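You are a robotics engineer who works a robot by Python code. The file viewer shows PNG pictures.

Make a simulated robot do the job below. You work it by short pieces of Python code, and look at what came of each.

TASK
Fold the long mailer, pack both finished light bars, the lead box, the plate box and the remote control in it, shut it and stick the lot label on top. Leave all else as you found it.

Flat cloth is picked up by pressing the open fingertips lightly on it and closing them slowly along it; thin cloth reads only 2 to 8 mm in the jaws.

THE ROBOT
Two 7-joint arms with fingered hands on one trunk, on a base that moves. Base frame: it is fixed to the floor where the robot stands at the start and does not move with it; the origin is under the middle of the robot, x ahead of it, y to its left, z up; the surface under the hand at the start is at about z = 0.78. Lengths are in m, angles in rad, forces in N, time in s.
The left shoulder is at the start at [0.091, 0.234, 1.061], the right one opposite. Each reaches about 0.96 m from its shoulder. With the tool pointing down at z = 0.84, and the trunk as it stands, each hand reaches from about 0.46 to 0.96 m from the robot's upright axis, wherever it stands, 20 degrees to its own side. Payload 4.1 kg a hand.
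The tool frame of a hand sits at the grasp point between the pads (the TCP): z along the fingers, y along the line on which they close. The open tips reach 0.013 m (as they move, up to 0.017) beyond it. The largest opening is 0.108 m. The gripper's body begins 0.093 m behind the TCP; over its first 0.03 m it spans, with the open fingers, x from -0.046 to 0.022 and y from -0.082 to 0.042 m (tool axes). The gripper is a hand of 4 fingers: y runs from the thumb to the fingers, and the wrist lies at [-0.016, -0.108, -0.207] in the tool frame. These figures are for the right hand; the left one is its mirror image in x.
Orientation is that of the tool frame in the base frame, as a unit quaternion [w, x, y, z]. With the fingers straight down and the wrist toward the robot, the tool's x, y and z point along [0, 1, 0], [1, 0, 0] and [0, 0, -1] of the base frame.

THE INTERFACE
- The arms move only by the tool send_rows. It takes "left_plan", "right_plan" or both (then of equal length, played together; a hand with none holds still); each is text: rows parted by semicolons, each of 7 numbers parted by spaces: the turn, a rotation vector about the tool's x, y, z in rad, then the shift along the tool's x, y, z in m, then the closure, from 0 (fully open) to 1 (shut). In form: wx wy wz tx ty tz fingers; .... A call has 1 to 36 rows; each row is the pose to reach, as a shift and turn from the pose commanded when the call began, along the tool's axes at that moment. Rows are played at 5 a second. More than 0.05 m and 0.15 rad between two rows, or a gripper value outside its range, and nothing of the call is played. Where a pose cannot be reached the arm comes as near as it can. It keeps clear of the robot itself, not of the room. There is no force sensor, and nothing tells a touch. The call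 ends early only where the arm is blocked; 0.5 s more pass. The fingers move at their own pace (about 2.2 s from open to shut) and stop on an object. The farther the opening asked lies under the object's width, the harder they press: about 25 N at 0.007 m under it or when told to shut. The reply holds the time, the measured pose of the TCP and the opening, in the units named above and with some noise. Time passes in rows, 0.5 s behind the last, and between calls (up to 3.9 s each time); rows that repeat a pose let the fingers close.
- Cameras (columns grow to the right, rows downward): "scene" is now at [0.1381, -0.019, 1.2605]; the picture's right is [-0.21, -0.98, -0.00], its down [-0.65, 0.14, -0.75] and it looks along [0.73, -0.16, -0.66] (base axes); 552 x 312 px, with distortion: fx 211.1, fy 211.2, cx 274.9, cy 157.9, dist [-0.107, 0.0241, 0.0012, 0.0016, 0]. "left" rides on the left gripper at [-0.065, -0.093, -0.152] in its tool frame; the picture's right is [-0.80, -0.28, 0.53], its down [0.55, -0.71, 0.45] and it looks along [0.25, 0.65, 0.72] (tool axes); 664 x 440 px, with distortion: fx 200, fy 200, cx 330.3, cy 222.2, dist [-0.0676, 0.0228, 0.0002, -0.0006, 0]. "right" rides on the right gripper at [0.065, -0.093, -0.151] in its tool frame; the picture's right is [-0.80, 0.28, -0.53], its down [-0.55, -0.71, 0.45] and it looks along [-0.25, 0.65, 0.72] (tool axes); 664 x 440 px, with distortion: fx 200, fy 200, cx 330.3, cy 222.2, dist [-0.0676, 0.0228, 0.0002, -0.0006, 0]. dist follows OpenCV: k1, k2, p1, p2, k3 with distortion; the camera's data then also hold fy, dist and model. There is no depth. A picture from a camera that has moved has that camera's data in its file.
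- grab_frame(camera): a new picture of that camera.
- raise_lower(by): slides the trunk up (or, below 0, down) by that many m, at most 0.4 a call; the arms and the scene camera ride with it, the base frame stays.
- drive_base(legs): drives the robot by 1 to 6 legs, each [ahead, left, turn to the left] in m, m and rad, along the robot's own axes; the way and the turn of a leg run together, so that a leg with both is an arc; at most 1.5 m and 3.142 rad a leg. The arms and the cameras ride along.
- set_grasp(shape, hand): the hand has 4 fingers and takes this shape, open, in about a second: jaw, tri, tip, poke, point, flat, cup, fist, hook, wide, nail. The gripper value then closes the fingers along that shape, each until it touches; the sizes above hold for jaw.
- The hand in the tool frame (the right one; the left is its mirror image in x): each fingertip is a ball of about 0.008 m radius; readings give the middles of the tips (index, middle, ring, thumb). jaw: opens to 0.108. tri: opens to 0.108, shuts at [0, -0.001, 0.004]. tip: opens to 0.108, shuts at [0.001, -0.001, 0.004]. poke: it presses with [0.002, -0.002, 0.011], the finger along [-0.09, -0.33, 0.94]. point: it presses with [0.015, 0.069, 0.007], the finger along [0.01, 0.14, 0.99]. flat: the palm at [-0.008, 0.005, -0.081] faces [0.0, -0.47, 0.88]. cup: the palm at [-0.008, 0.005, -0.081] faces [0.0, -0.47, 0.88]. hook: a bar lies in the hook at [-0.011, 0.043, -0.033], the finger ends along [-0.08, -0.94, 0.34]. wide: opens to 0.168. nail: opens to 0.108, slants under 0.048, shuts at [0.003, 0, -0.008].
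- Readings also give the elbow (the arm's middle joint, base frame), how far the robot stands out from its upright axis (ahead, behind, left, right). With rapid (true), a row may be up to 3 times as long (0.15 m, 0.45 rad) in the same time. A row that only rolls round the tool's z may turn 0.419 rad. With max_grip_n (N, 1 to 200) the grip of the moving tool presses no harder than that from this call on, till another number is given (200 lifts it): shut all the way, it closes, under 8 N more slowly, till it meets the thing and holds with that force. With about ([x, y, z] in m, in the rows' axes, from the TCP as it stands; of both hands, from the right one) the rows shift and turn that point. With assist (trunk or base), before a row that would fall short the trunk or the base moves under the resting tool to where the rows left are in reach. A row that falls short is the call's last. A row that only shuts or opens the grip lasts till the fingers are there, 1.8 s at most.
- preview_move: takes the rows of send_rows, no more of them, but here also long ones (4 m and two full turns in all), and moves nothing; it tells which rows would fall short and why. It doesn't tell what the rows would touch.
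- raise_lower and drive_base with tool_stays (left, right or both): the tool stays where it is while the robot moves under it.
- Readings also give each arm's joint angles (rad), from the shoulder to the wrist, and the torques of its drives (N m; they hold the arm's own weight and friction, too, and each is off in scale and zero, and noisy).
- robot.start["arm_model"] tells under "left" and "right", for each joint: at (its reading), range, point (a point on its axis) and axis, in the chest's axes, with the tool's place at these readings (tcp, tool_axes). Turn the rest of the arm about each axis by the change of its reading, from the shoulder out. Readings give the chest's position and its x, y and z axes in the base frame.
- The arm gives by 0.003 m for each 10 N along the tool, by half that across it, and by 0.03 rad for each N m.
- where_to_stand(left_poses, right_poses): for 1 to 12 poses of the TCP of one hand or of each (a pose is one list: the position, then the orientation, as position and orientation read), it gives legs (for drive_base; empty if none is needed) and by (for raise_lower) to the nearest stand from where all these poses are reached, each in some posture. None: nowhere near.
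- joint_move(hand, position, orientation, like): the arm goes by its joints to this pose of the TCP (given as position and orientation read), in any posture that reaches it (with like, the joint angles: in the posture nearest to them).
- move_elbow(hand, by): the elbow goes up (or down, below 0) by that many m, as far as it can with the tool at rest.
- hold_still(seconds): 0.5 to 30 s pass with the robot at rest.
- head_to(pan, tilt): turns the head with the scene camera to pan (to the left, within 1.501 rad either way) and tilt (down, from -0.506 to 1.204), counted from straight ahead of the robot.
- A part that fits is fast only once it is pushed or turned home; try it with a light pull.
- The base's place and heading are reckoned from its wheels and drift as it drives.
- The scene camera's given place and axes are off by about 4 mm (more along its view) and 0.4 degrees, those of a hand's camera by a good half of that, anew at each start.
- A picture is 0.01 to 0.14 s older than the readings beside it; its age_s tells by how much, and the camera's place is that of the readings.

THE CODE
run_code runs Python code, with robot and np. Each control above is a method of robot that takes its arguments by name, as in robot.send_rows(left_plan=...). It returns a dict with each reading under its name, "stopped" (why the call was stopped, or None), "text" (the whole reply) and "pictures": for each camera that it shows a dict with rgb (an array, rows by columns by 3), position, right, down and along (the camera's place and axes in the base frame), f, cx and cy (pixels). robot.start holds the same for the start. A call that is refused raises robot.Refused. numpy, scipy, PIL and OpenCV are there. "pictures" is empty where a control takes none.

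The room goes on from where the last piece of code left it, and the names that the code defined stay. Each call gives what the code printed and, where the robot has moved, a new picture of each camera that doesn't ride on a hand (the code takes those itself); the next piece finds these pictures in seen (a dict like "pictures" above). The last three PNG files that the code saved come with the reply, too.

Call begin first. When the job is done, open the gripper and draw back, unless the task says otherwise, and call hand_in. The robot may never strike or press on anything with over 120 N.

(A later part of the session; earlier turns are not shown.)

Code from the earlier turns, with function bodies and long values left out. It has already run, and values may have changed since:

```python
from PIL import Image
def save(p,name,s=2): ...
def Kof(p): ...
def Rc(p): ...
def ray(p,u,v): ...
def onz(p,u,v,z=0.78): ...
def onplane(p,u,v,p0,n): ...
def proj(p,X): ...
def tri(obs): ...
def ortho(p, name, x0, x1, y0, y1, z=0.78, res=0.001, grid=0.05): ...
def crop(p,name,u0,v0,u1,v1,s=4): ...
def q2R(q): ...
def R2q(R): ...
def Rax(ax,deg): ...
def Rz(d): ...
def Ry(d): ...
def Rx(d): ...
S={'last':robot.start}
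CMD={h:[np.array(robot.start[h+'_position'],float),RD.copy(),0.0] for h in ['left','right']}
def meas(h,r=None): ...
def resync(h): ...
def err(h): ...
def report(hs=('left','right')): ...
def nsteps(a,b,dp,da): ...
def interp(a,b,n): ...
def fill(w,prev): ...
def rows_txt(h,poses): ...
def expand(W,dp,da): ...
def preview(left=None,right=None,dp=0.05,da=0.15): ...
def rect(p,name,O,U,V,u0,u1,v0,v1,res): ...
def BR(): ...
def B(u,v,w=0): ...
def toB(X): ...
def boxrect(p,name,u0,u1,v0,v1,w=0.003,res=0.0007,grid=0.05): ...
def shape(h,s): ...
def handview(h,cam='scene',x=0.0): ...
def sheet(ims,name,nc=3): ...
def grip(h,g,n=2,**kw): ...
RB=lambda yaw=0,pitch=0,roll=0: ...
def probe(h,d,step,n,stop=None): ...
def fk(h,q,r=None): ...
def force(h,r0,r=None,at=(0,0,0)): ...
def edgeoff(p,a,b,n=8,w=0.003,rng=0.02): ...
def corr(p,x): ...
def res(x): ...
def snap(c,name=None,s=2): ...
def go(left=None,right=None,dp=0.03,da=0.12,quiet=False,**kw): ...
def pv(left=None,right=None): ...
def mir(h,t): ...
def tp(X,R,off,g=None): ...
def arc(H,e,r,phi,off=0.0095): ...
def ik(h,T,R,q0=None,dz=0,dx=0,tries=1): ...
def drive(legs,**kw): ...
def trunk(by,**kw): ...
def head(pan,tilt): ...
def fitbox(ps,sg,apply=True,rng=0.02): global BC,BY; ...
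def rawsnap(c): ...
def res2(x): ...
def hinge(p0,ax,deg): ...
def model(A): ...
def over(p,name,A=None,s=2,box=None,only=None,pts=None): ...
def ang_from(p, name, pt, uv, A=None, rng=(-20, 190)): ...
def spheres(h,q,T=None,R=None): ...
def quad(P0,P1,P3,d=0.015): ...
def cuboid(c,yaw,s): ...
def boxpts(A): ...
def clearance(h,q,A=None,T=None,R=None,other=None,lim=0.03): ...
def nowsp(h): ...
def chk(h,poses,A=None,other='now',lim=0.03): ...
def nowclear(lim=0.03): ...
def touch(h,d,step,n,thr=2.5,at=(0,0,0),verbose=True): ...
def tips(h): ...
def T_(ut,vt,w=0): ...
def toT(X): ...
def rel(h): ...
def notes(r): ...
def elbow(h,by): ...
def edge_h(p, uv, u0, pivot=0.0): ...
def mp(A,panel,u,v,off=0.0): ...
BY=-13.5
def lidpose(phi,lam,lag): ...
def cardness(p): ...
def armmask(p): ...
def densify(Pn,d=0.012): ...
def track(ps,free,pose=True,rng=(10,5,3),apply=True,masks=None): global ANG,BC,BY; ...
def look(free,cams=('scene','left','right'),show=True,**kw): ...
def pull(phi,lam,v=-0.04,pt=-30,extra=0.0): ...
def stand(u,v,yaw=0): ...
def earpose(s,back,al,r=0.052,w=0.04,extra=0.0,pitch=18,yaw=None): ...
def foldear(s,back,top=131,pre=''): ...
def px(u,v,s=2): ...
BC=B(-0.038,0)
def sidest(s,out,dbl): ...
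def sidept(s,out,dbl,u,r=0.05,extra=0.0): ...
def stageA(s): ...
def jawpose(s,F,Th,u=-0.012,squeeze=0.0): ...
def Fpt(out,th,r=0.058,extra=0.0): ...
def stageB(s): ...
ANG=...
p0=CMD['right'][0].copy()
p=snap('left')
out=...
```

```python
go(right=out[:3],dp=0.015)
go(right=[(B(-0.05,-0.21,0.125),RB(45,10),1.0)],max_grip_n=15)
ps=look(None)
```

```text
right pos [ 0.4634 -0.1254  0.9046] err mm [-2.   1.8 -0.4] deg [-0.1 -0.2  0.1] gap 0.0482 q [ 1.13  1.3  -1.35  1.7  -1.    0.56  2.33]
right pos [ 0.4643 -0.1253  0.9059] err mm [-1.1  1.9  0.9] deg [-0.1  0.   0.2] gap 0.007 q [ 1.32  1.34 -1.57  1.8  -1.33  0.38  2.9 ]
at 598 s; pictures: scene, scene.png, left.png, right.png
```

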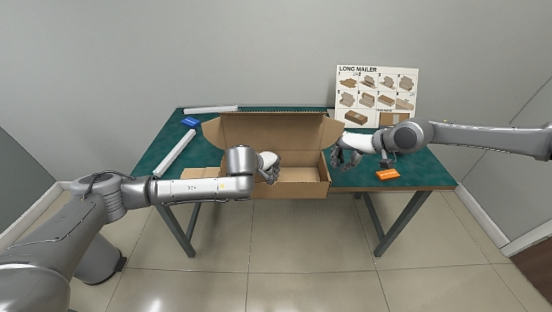

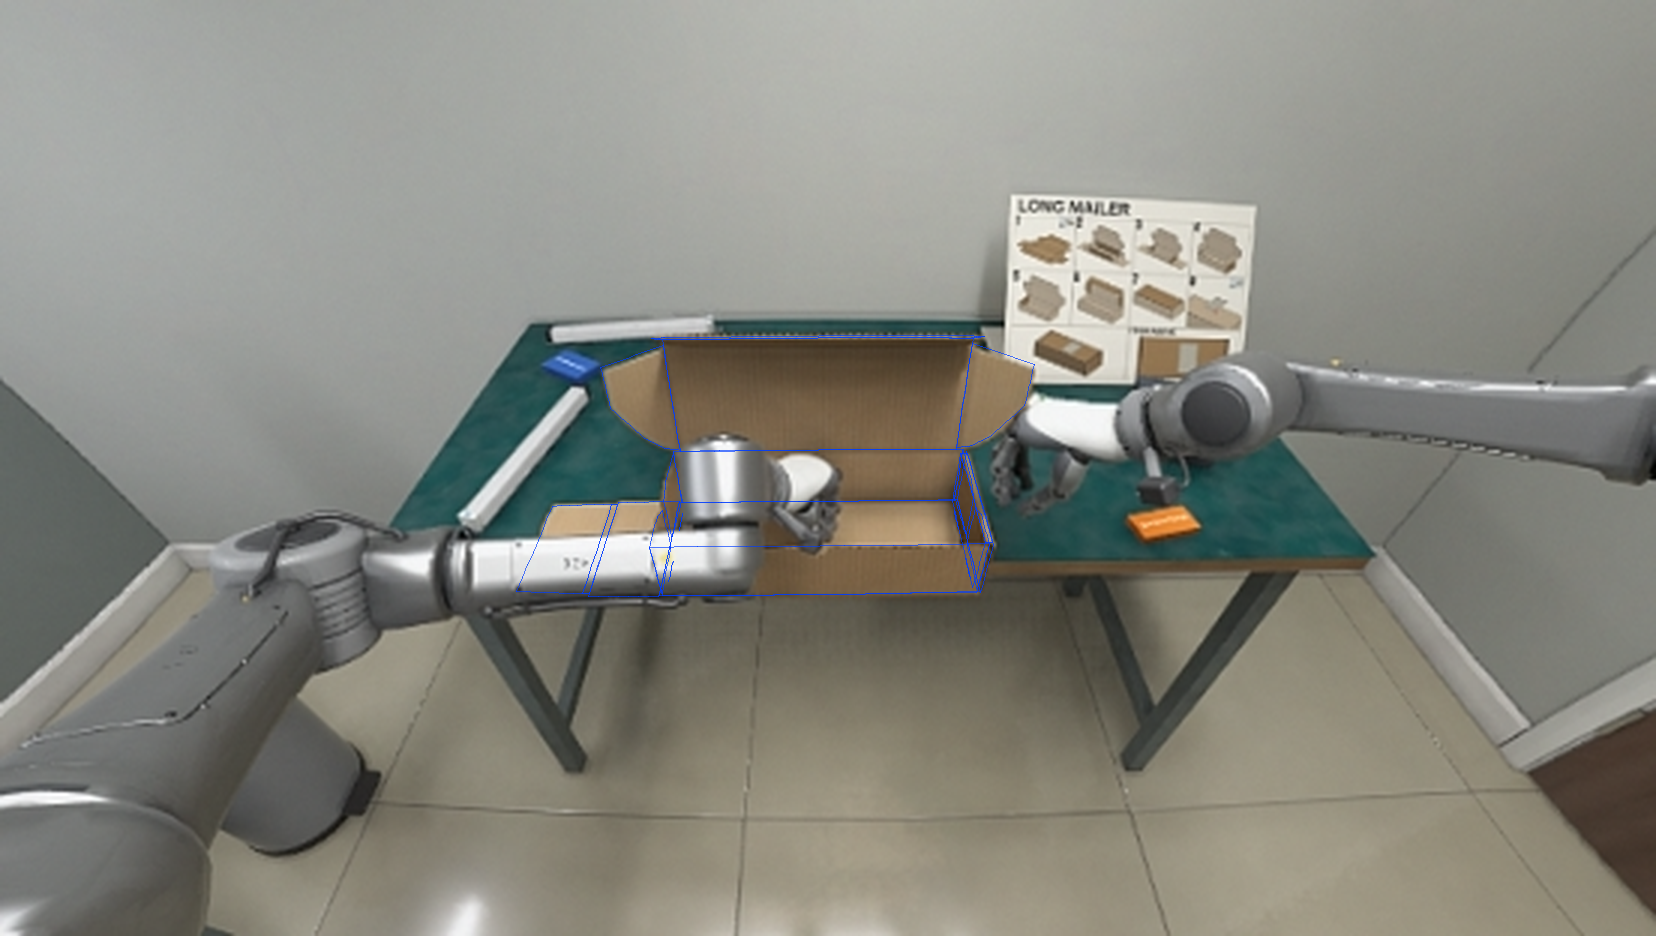

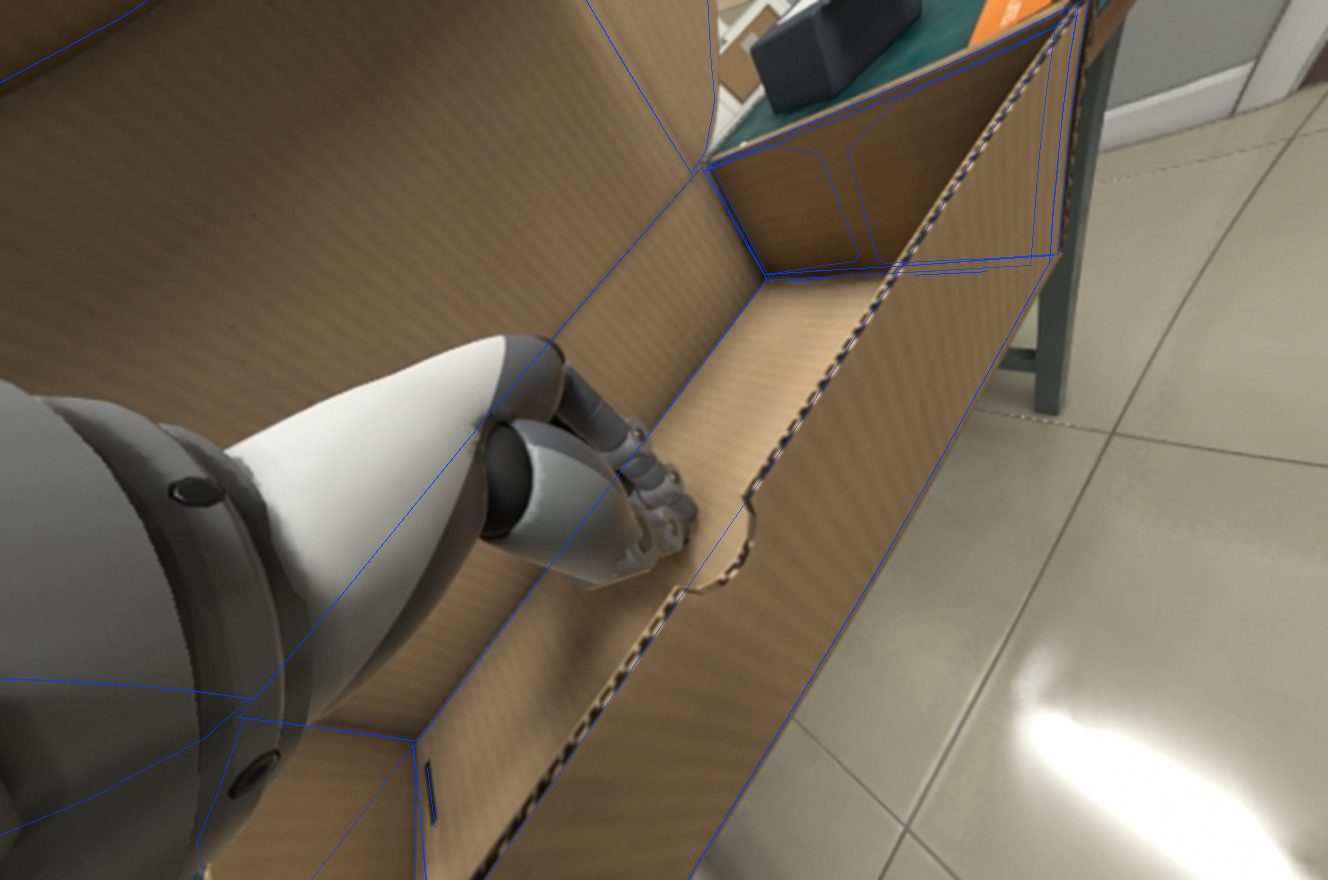

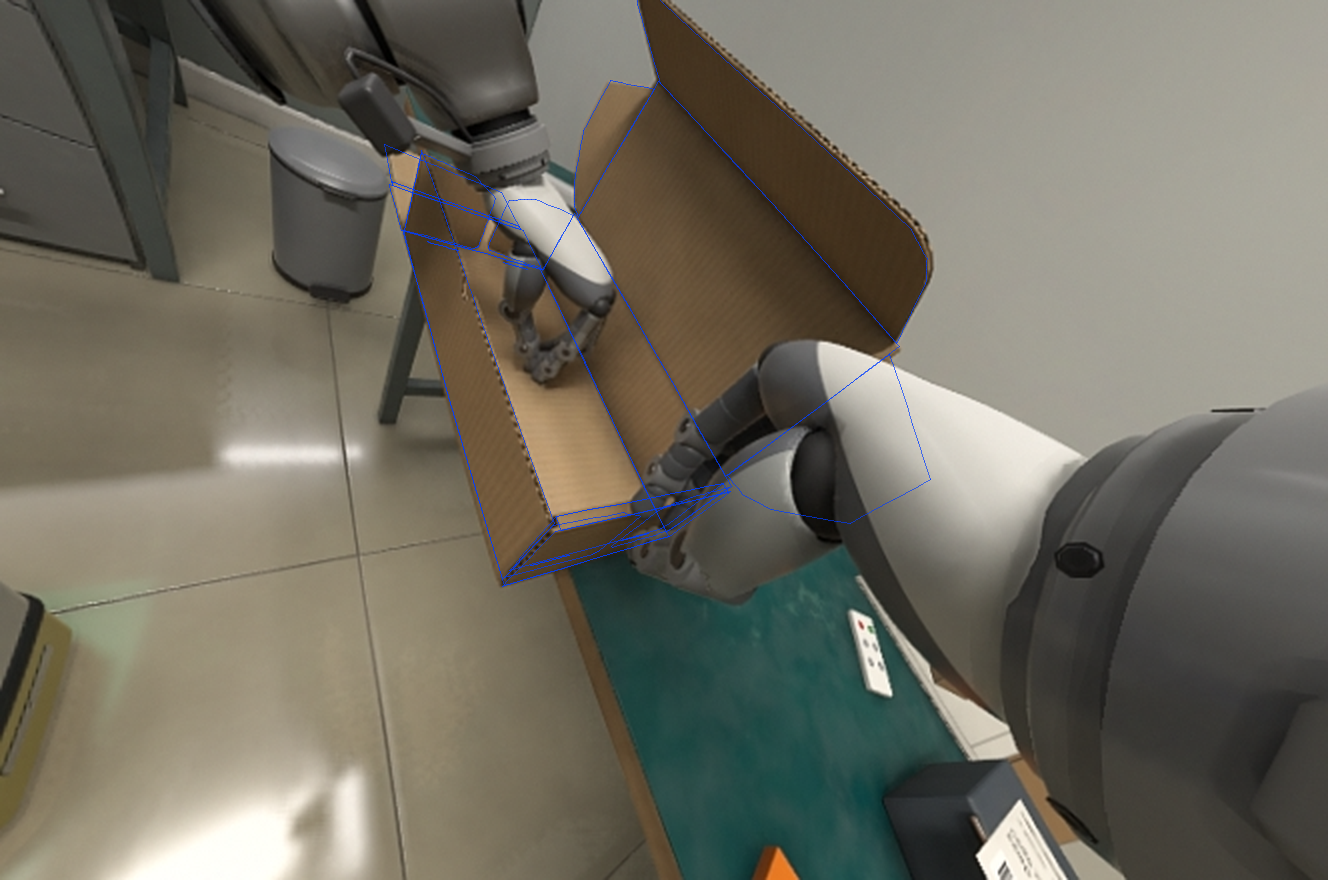

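```python
lo=[(B(0.003,0,0.03),RB(-30,8),1.0),(B(-0.02,0.01,0.115),RB(-30,8),1.0),(B(-0.06,0.12,0.125),RB(-35,10),1.0),(B(-0.07,0.24,0.125),RB(-45,10),1.0)]
chk('left',lo); pv(left=lo)
app,ws=stageA(1)
print('app'); 
for a in app: print(np.round(toB(a[0])*1000,1), np.round(a[1].T@np.array([0,0,1]),2), np.round(BR().T@a[1][:,2],2), np.round(BR().T@a[1][:,1],2),a[2:])
print(type(ws[0]),len(ws))
for w in ws:
    a=w[0] if isinstance(w[0],tuple) else w
    print(np.round(toB(a[0])*1000,1), np.round(BR().T@a[1][:,2],2), np.round(BR().T@a[1][:,1],2),a[2:], {k:v for k,v in w[1].items() if k in('outL','spL','inL')} if isinstance(w[1],dict) else '')
```

```text
0 ikerr 0.0 margin 0.68 [ 1.   0.6 -1.2  1.8  0.4 -1.1  1. ] {}
1 ikerr 0.0 margin 0.48 [ 1.1  0.7 -1.2  2.   0.6 -1.1  1.1] {}
2 ikerr 0.0 margin 0.25 [ 1.   1.1 -1.2  2.3  0.6 -1.   1. ] {}
3 ikerr 0.0 margin 0.27 [ 0.7  1.3 -0.8  2.2  1.1 -0.8  0.4] {}
4 rows: ['every row is in reach']
app
[-171.8  351.6   25.1] [ 0.    0.34 -0.94] [ 0.34 -0.06 -0.94] [ 0.93 -0.16  0.34] (None,)
[-161.8  351.6  -59.9] [ 0.    0.34 -0.94] [ 0.34 -0.06 -0.94] [ 0.93 -0.16  0.34] (None,)
[-119.8  350.6  -62.9] [ 0.    0.34 -0.94] [ 0.34 -0.06 -0.94] [ 0.93 -0.16  0.34] (None,)
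<class 'tuple'> 10
[-119.8  351.1  -23.6] [ 0.34 -0.06 -0.94] [ 0.93 -0.16  0.34] (None,) {'outL': 3, 'spL': 1.0, 'inL': 1.0}
[-116.8  346.2   14.9] [ 0.34 -0.06 -0.94] [ 0.93 -0.16  0.34] (None,) {'outL': 15, 'spL': 6.0, 'inL': 6.0}
[-104.2  335.3   51.1] [ 0.33 -0.09 -0.94] [ 0.91 -0.24  0.34] (None,) {'outL': 30, 'spL': 7.5, 'inL': 7.5}
[-91.2 316.3  80.1] [ 0.32 -0.12 -0.94] [ 0.88 -0.32  0.34] (None,) {'outL': 45, 'spL': 8.0, 'inL': 8.0}
[-77.8 291.  101.3] [ 0.31 -0.14 -0.94] [ 0.85 -0.4   0.34] (None,) {'outL': 60, 'spL': 8.0, 'inL': 8.0}
[-69.6 260.4 116.4] [ 0.27 -0.15 -0.95] [ 0.82 -0.48  0.31] (None,) {'outL': 75, 'spL': 8.5, 'inL': 8.5}
[-66.  228.  121.5] [ 0.23 -0.16 -0.96] [ 0.79 -0.55  0.28] (None,) {'outL': 89, 'spL': 10.0, 'inL': 10.0}
[-66.5 203.8 115.1] [ 0.2  -0.14 -0.97] [ 0.79 -0.56  0.24] (None,) {'outL': 90, 'spL': 22.5, 'inL': 22.5}
[-67.4 187.8 102.9] [ 0.14 -0.1  -0.98] [ 0.81 -0.56  0.17] (None,) {'outL': 90, 'spL': 35.0, 'inL': 35.0}
[-68.2 181.   91.6] [ 0.07 -0.05 -1.  ] [ 0.82 -0.57  0.09] (None,) {'outL': 90, 'spL': 45.0, 'inL': 45.0}
at 598 s; pictures: scene
```

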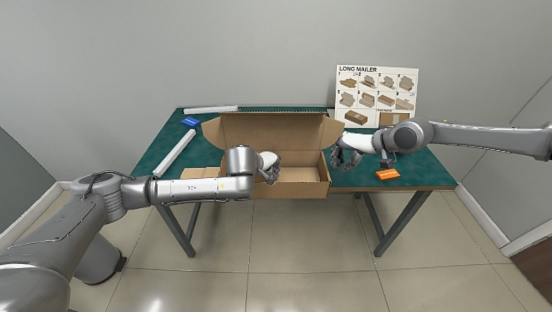

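```python
print([np.round(toT(B(-0.0765,v,0))*1000) for v in (-0.184,0,0.184,0.35)])
go(left=lo[:2],dp=0.015)
go(left=lo[2:])
ri=[(B(-0.04,-0.10,0.12),RB(35,8),1.0),(B(-0.02,-0.01,0.115),RB(30,8),1.0),(B(0.003,0,0.04),RB(30,8),1.0),(B(0.003,0,0.022),RB(30,8),1.0)]
chk('right',ri); pv(right=ri)
ps=look(['back','lid','tuck'],show=False)
print(BC,BY,ANG)
over(ps[1],'left.png')
```

```text
[array([-46.,  65.,   0.]), array([-48., 249.,   0.]), array([-49., 433.,   0.]), array([-51., 599.,   0.])]
left pos [0.5434 0.0821 0.8967] err mm [1.6 0.8 1.7] deg [-0.  0.  0.] gap 0.0 q [ 1.11  0.75 -1.23  2.06  0.58 -1.17  1.14]
left pos [0.5416 0.3195 0.9064] err mm [-0.6  2.8  1.4] deg [-0.4 -0.4  0. ] gap 0.0 q [ 0.96  1.45 -1.22  2.26  0.96 -0.52  0.57]
0 ikerr 0.0 margin 0.36 [ 1.8  1.  -2.2  2.1  0.2 -0.4  1.8] {}
1 ikerr 0.0 margin 0.47 [ 1.4  0.8 -1.6  2.   0.6 -0.9  1.4] {}
2 ikerr 0.0 margin 0.65 [ 1.1  0.7 -1.4  1.9  0.5 -0.9  1.2] {}
3 ikerr 0.0 margin 0.68 [ 1.   0.6 -1.2  1.8  0.5 -1.   1. ] {}
4 rows: ['every row is in reach']
track n 486 mad 0.72 d [-1.5 -0.7 -0.5] {'back': 87.5, 'lid': -1.4, 'tuck': 62.9}
[0.5576 0.0669 0.78  ] -12.847811932445797 {'front': 89.5, 'tuck': np.float64(62.85481739483314), 'back': np.float64(87.49666302645417), 'lid': np.float64(-1.4429420531638275), 'beL': 89, 'feL': 89, 'beR': 89, 'feR': 89, 'outR': 90, 'spR': 90, 'inR': 90}
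at 603 s; pictures: scene, left.png
```

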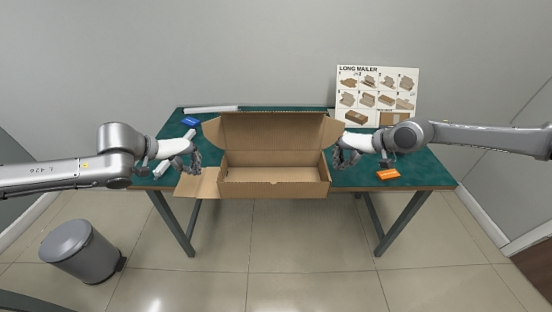

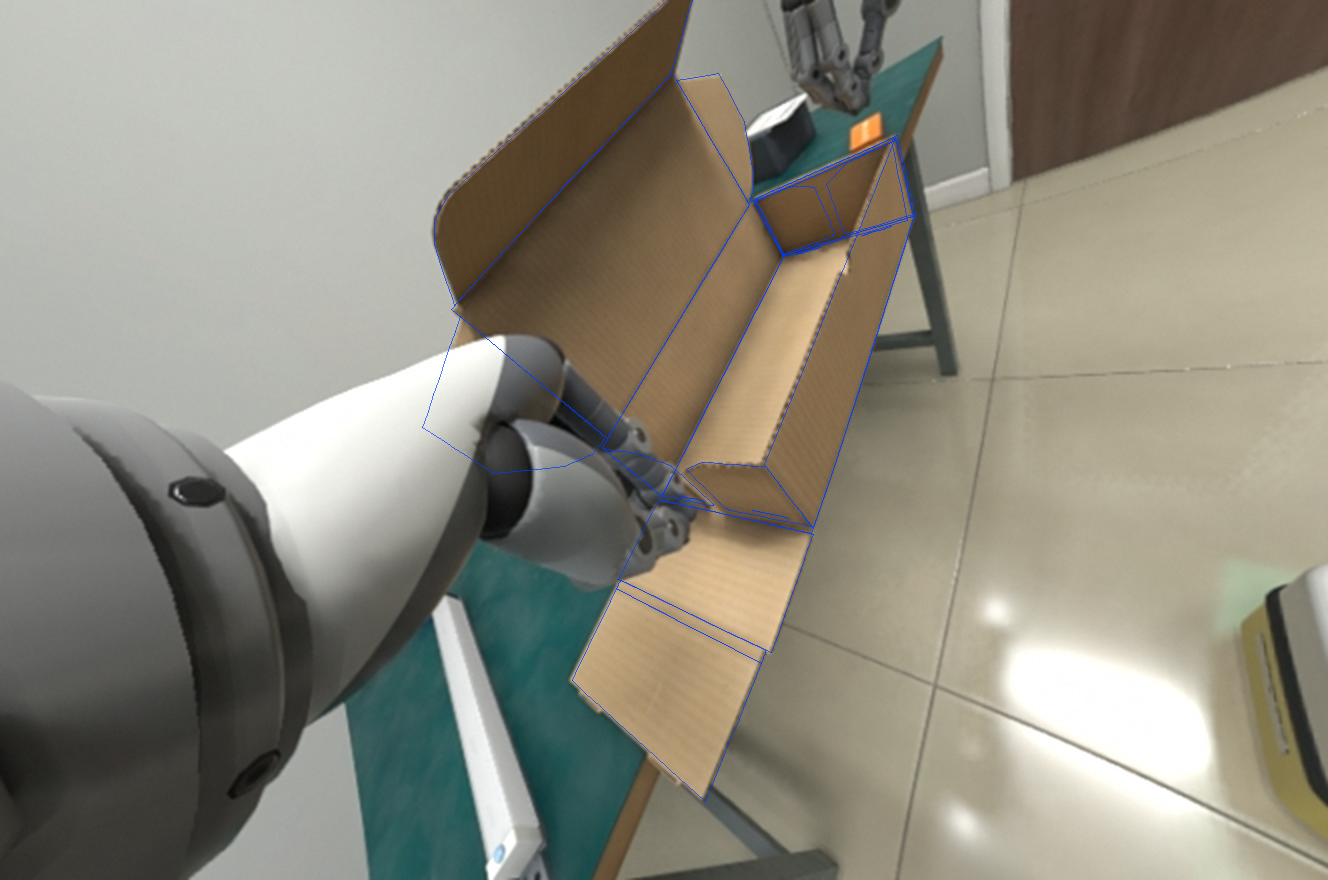

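```python
ri=[(B(-0.04,-0.10,0.12),RB(35,8),1.0),(B(-0.02,-0.01,0.115),RB(30,8),1.0),(B(0.003,0,0.04),RB(30,8),1.0),(B(0.003,0,0.022),RB(30,8),1.0)]
go(right=ri[:2],dp=0.02,da=0.06)
nowclear()
go(right=ri[2:],dp=0.015)
go(right=[(B(0.003,0,0.007),)]*2,dp=0.004)
app,ws=stageA(1)
pre=[(B(-0.15,0.33,0.09),app[0][1],None)]
chk('left',pre+app+[w[0] for w in ws[:9]],[ANG]*4+[w[1] for w in ws[:9]])
pv(left=pre+app+[w[0] for w in ws[:9]])
```

```text
right pos [0.5323 0.0627 0.8925] err mm [-3.5  1.1 -2.5] deg [-0.4  0.2  0.2] gap 0.0 q [ 2.    0.66 -2.42  1.96  0.08 -0.49  2.38]
left {}
right {}
right pos [0.5584 0.0674 0.8013] err mm [-2.1  1.2 -0.7] deg [-0.4  0.2  0.2] gap 0.0 q [ 1.7   0.63 -2.25  1.79  0.12 -0.56  2.16]
right pos [0.5578 0.0684 0.7954] err mm [-2.7  2.2  8.4] deg [-0.1  0.3  0.4] gap 0.0 q [ 1.67  0.61 -2.25  1.76  0.1  -0.55  2.17]
0 ikerr 0.0 margin 0.12 [ 0.4  1.6 -1.1  2.4 -0.2 -0.8  1.7] {}
1 ikerr 0.0 margin 0.24 [ 0.1  1.5 -0.9  2.3 -0.4 -0.7  1.7] {}
2 ikerr 0.0 margin 0.45 [-0.   1.2 -0.8  2.1 -0.4 -0.6  1.6] {}
3 ikerr 0.0 margin 0.52 [ 0.   1.1 -0.8  2.  -0.3 -0.6  1.4] {}
4 ikerr 0.0 margin 0.43 [ 0.1  1.3 -0.8  2.1 -0.3 -0.6  1.5] {}
5 ikerr 0.0 margin 0.35 [ 0.2  1.4 -0.9  2.2 -0.2 -0.7  1.6] {}
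6 ikerr 0.0 margin 0.32 [ 0.4  1.5 -1.   2.2 -0.2 -0.6  1.6] {}
7 ikerr 0.0 margin 0.31 [ 0.6  1.5 -1.2  2.2 -0.1 -0.5  1.6] {}
8 ikerr 0.0 margin 0.31 [ 0.7  1.5 -1.3  2.2 -0.  -0.5  1.5] {}
9 ikerr 0.0 margin 0.29 [ 0.9  1.5 -1.4  2.2  0.2 -0.5  1.4] {}
10 ikerr 0.0 margin 0.28 [ 1.   1.4 -1.4  2.2  0.4 -0.5  1.2] {}
11 ikerr 0.0 margin 0.26 [ 1.   1.3 -1.4  2.3  0.4 -0.6  1.1] {}
12 ikerr 0.0 margin 0.26 [ 0.9  1.2 -1.2  2.3  0.6 -0.8  1. ] {}
14 rows: ['every row is in reach']
at 612 s; pictures: scene
```

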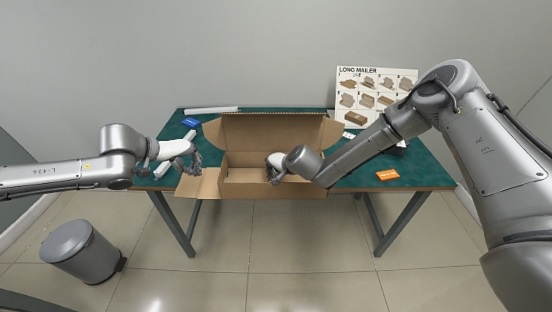

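```python
go(left=[(B(-0.12,0.33,0.10),app[0][1],None)],da=0.08)
shape('left','point')
go(left=app[:2],dp=0.02)
go(left=app[2:],dp=0.015)
print(np.round(tips('left')*1000,1))
ps=look(None,cams=('left',))
```

```text
left pos [0.5126 0.4165 0.8816] err mm [-1.4  1.2  1.6] deg [-0.2 -0.4  0.2] gap 0.0 q [ 0.26  1.5  -0.82  2.38 -0.   -0.79  1.48]
left pos [0.4789 0.4455 0.7216] err mm [ 0.8 -0.2  1.5] deg [-0.1 -0.4  0.2] gap 0.0 q [-0.06  1.22 -0.78  2.07 -0.46 -0.58  1.57]
left pos [0.5166 0.4372 0.7181] err mm [-2.2  1.8  1. ] deg [-0.2 -0.2  0.2] gap 0.0 q [ 0.07  1.19 -0.85  2.   -0.39 -0.57  1.55]
[[ -63.   326.   -38. ]
 [-148.6  367.6   -7.6]
 [-150.2  384.2   -1.5]
 [-102.   336.8  -23.2]]
at 621 s; pictures: scene, left.png
```

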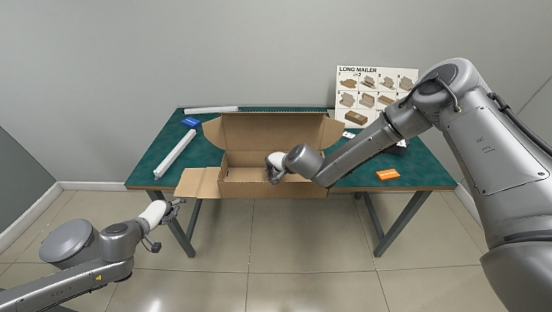

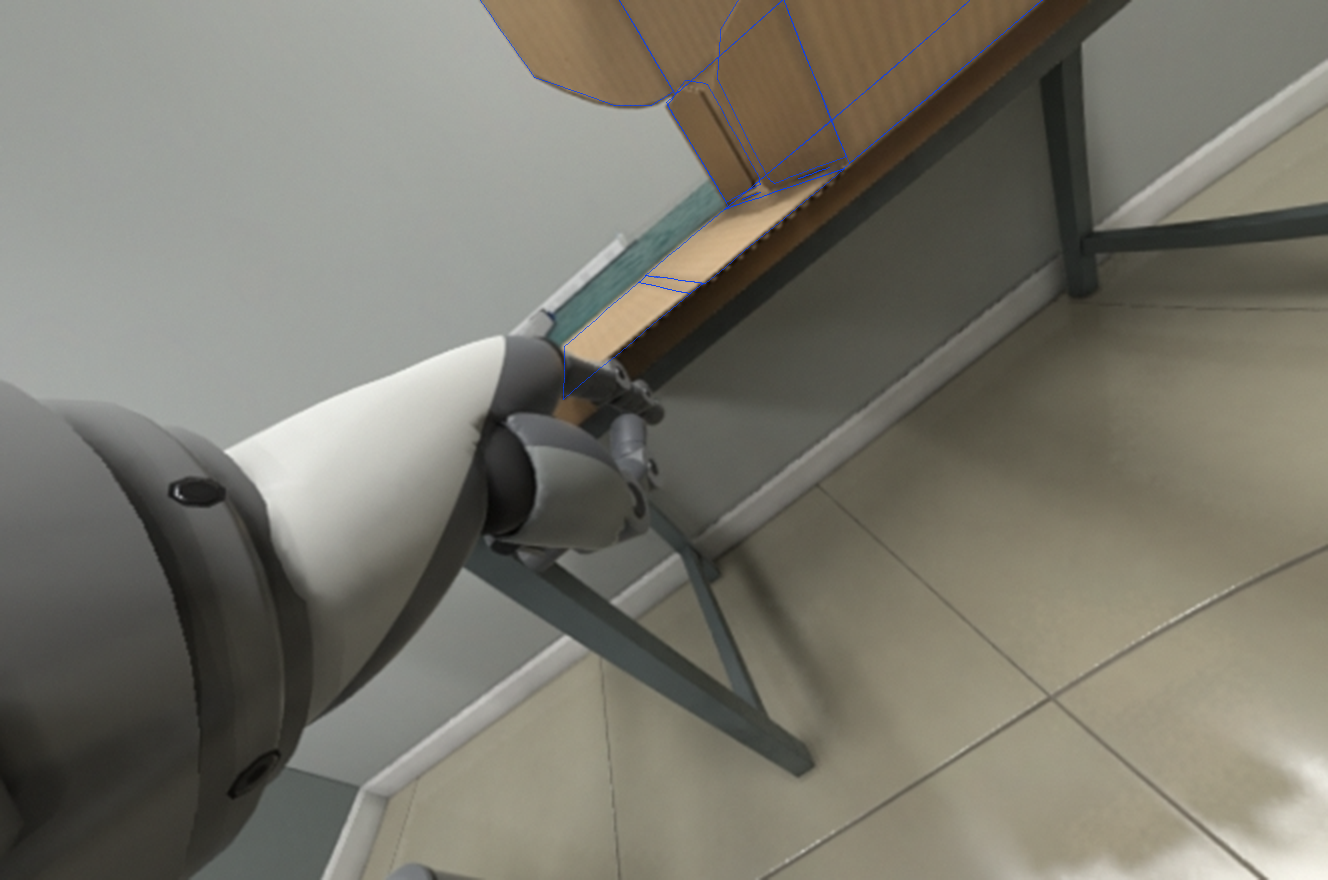

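```python
for i in (0,1,2):
    go(left=[ws[i][0]],dp=0.008)
ANG.update({k:v for k,v in ws[2][1].items() if k in('outL','spL','inL')})
print(np.round(tips('left')*1000,1))
ps=look(None,cams=('scene','left'))
```

```text
left pos [0.5189 0.4368 0.758 ] err mm [0.  0.9 1.6] deg [-0.1 -0.4  0.2] gap 0.1037 q [ 0.1   1.28 -0.84  2.09 -0.3  -0.61  1.53]
left pos [0.519  0.4313 0.7965] err mm [-1.7  1.   1.6] deg [-0.1 -0.3  0.1] gap 0.1037 q [ 0.14  1.35 -0.84  2.18 -0.21 -0.67  1.51]
left pos [0.5293 0.4175 0.8328] err mm [-1.3  0.5  1.7] deg [-0.2  0.1  0.1] gap 0.0 q [ 0.26  1.43 -0.88  2.22 -0.08 -0.6   1.46]
[[ -47.4  304.4   77.7]
 [-130.1  353.6  107.2]
 [-130.1  370.3  113.2]
 [ -86.5  318.7   91.5]]
at 626 s; pictures: scene, scene.png, left.png
```

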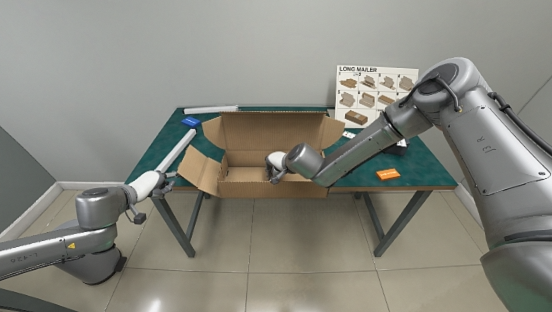

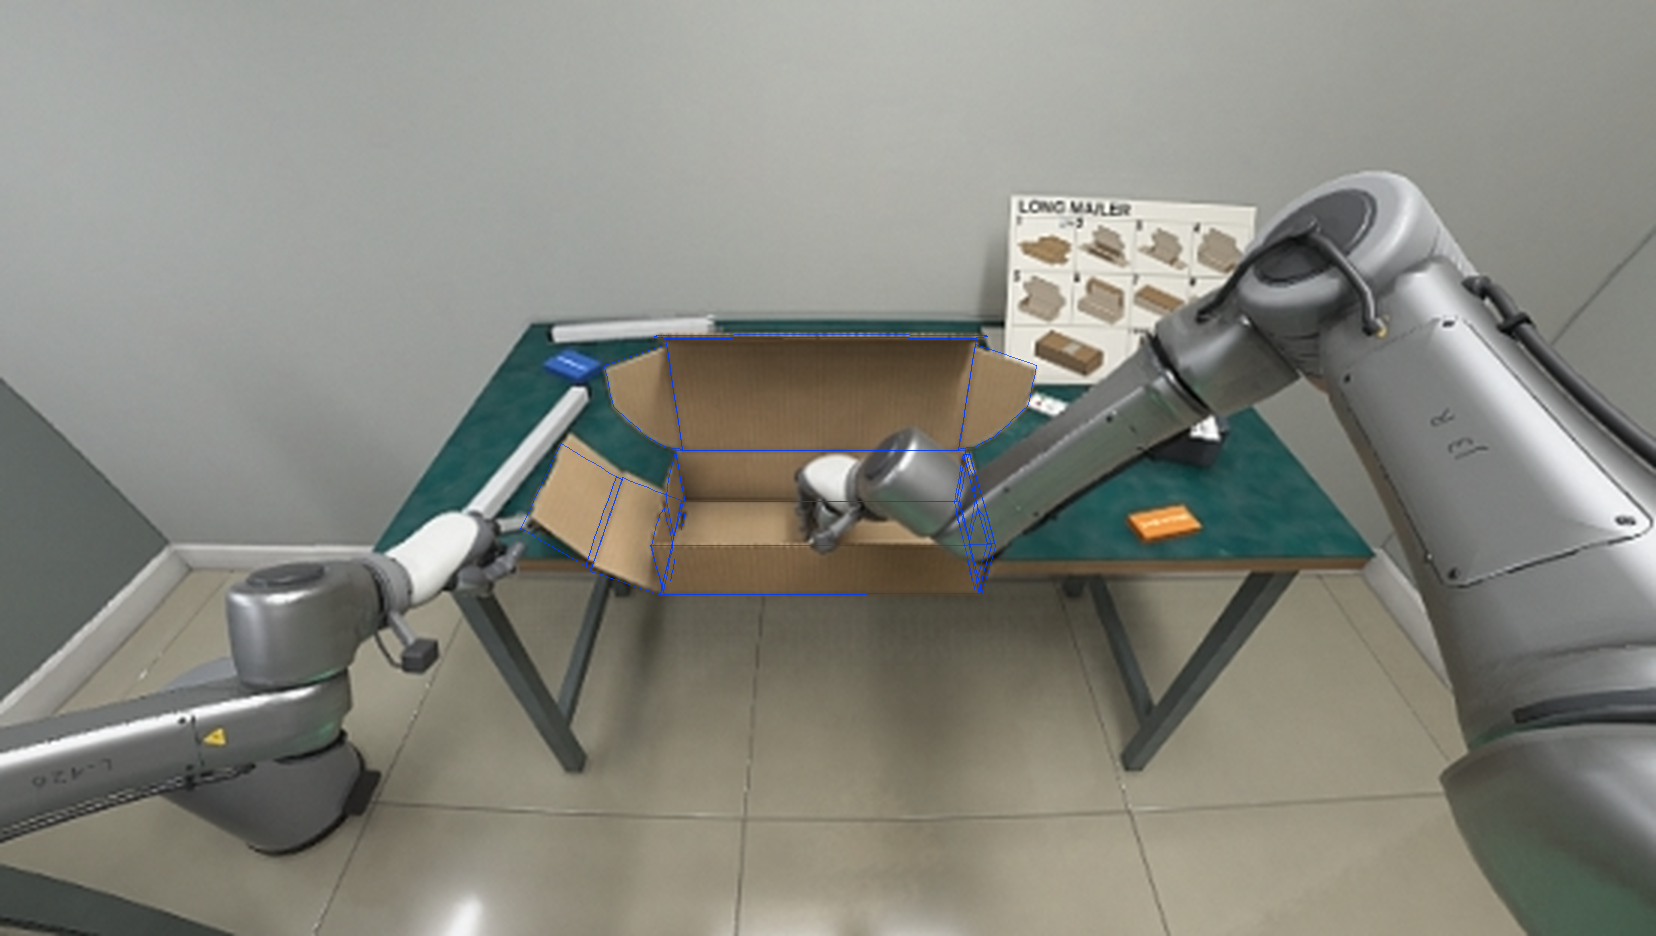

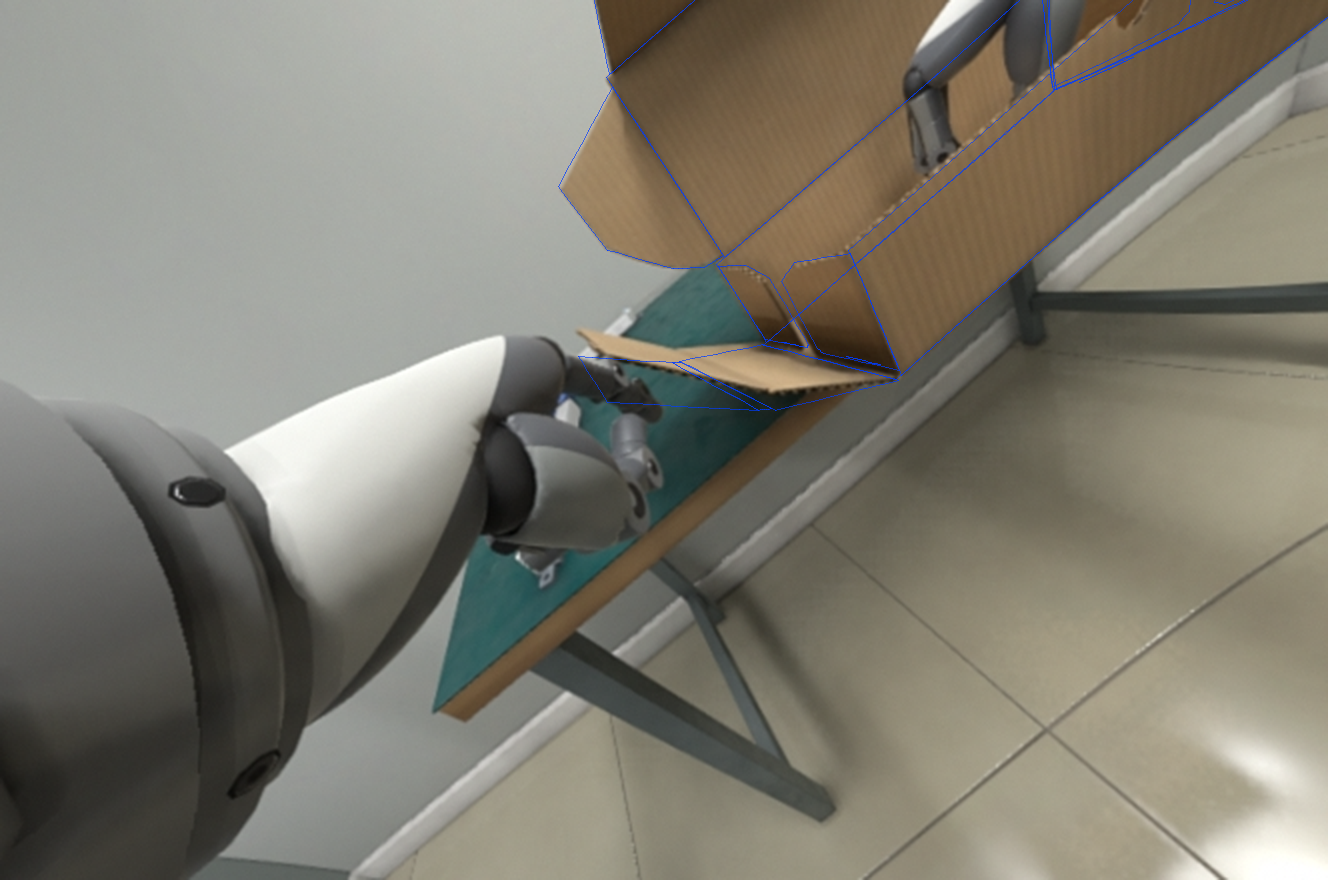

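```python
for i in (3,4,5,6):
    go(left=[ws[i][0]],dp=0.008)
ANG.update({k:v for k,v in ws[6][1].items() if k in('outL','spL','inL')})
print(np.round(tips('left')*1000,1)); report(['right'])
ps=look(None,cams=('scene','left','right'))
```

```text
left pos [0.5371 0.3963 0.8621] err mm [-1.9  0.8  2. ] deg [0.  0.1 0.2] gap 0.1039 q [ 0.38  1.47 -0.93  2.25  0.05 -0.56  1.37]
left pos [0.547  0.3687 0.8823] err mm [0.5 0.8 1. ] deg [-0.   0.   0.1] gap 0.1039 q [ 0.52  1.46 -1.    2.25  0.18 -0.54  1.26]
left pos [0.5474 0.3374 0.8979] err mm [-0.2  1.1  1.5] deg [-0.4 -0.2  0.1] gap 0.0001 q [ 0.7   1.44 -1.13  2.26  0.31 -0.53  1.17]
left pos [0.5429 0.3047 0.904 ] err mm [-1.   0.8  2.5] deg [-0.2 -0.2 -0. ] gap 0.1037 q [ 0.84  1.4  -1.21  2.27  0.45 -0.56  1.05]
[[-22.2 179.1 144.4]
 [-81.2 251.7 180.2]
 [-75.2 267.2 186.6]
 [-53.1 204.7 161. ]]
right pos [0.5582 0.0685 0.7951] err mm [-2.3  2.3  8.1] deg [-0.3  0.1  0.4] gap 0.0 q [ 1.66  0.61 -2.25  1.76  0.1  -0.55  2.17]
at 635 s; pictures: scene, scene.png, left.png, right.png
```

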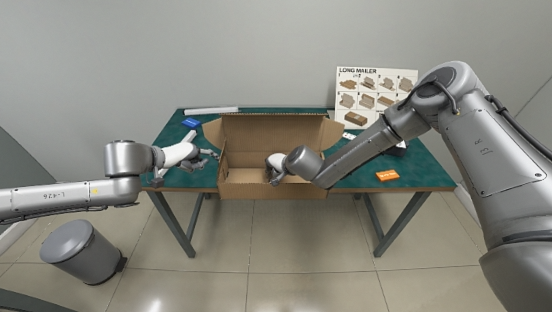

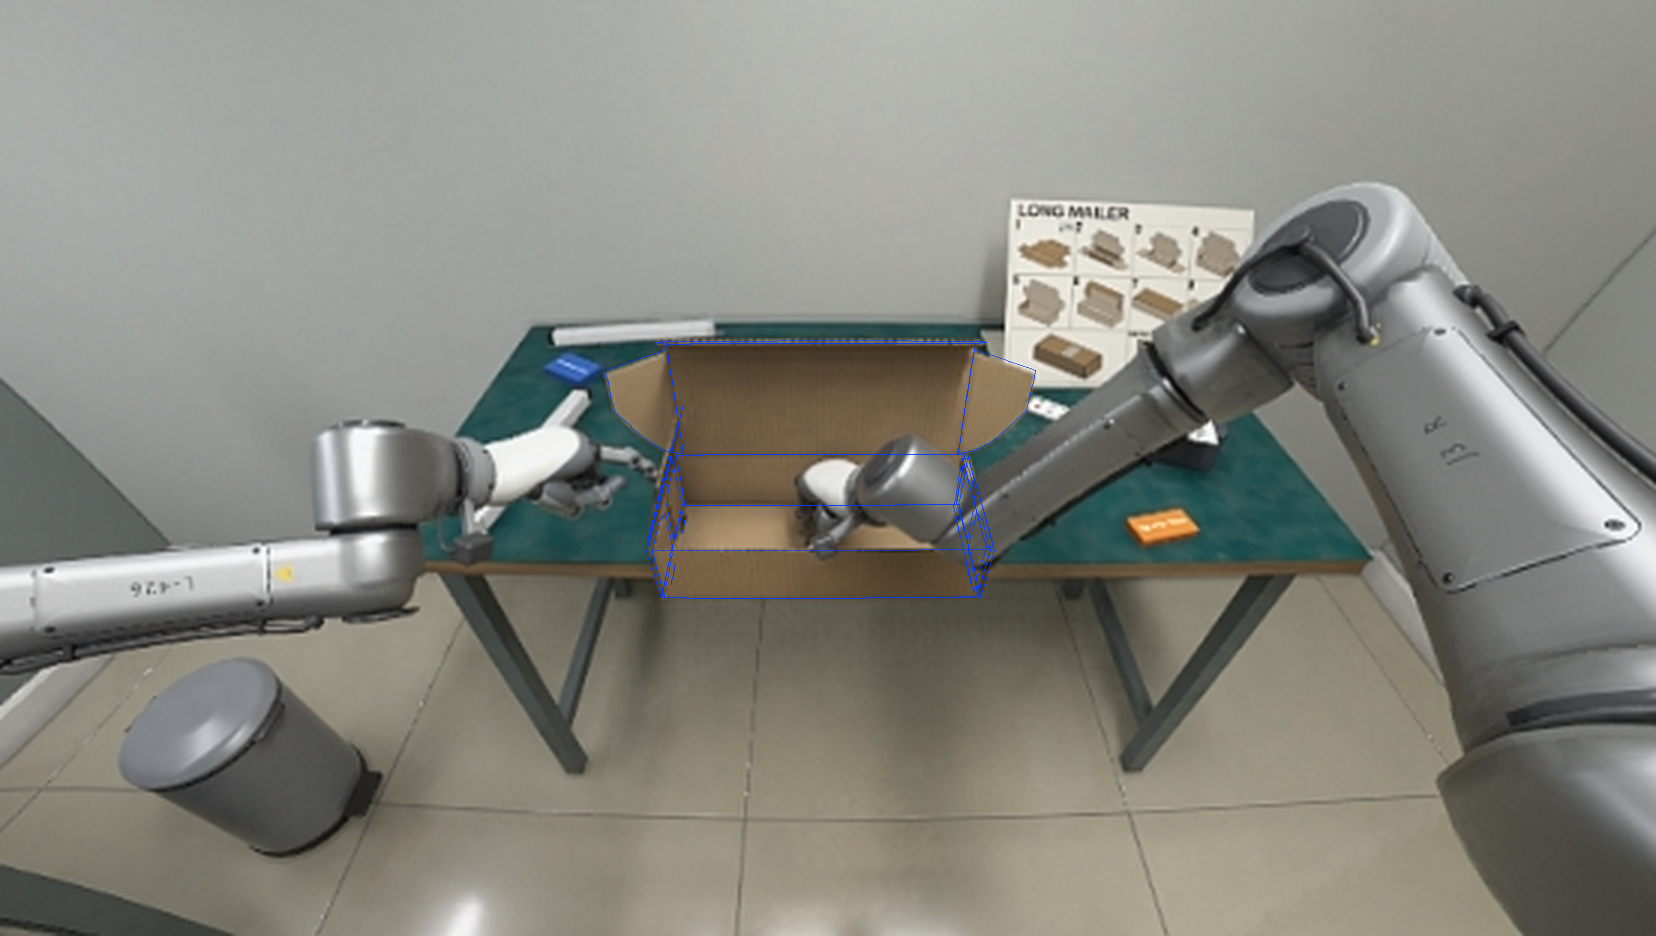

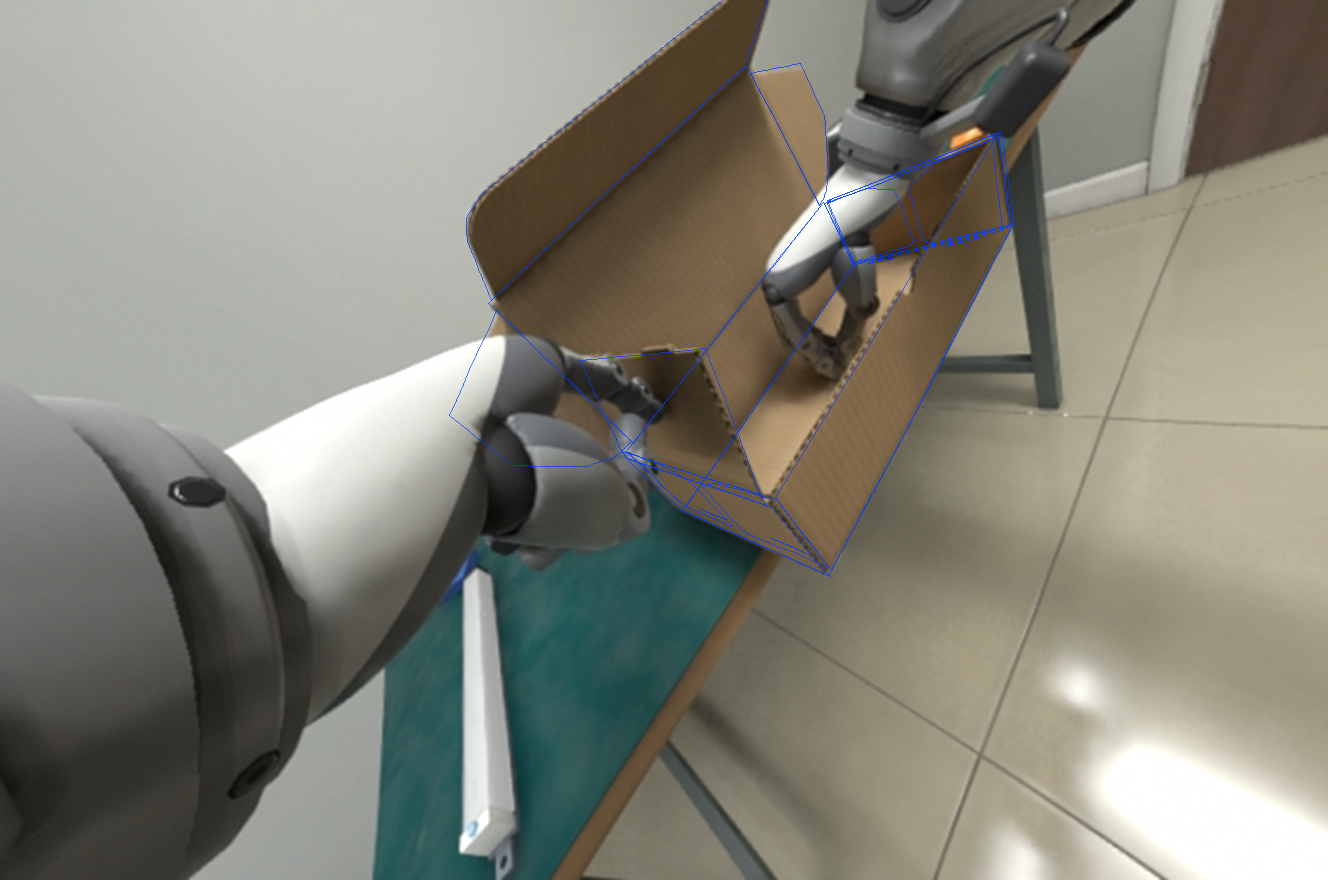

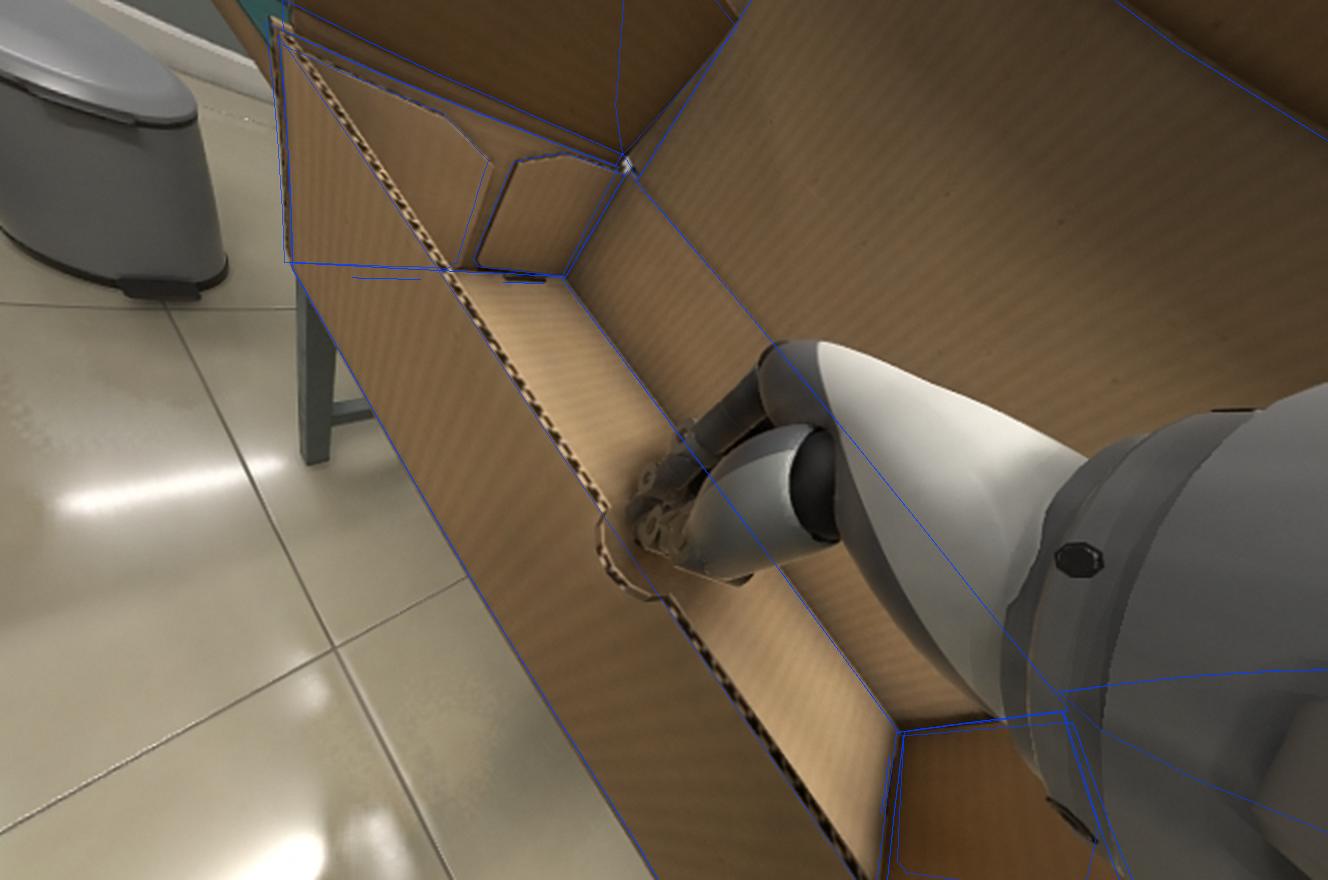

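```python
for i in (7,8):
    go(left=[ws[i][0]],dp=0.006)
ANG.update({k:v for k,v in ws[8][1].items() if k in('outL','spL','inL')})
p=snap('left'); over(p,'c1.png')
go(left=[ws[i][0] for i in (7,6,5,4,3)],dp=0.012)
ANG.update({'outL':62,'spL':16.5,'inL':16.5})
ps=look(None,cams=('scene','left'))
```

```text
left pos [0.5358 0.2811 0.8958] err mm [-2.2  0.7  0.7] deg [-0.4 -0.   0.3] gap 0.1037 q [ 0.88  1.33 -1.23  2.27  0.48 -0.65  1.05]
left pos [0.5321 0.2669 0.885 ] err mm [-1.5  1.9  2.1] deg [-0.2 -0.4  0.4] gap 0.0001 q [ 0.93  1.27 -1.28  2.27  0.54 -0.74  1.03]
left pos [0.5381 0.3957 0.8606] err mm [-0.9  0.2  0.5] deg [-0.4 -0.1 -0. ] gap 0.1036 q [ 0.37  1.45 -0.94  2.23  0.02 -0.55  1.38]
at 641 s; pictures: scene, c1.png, scene.png, left.png
```

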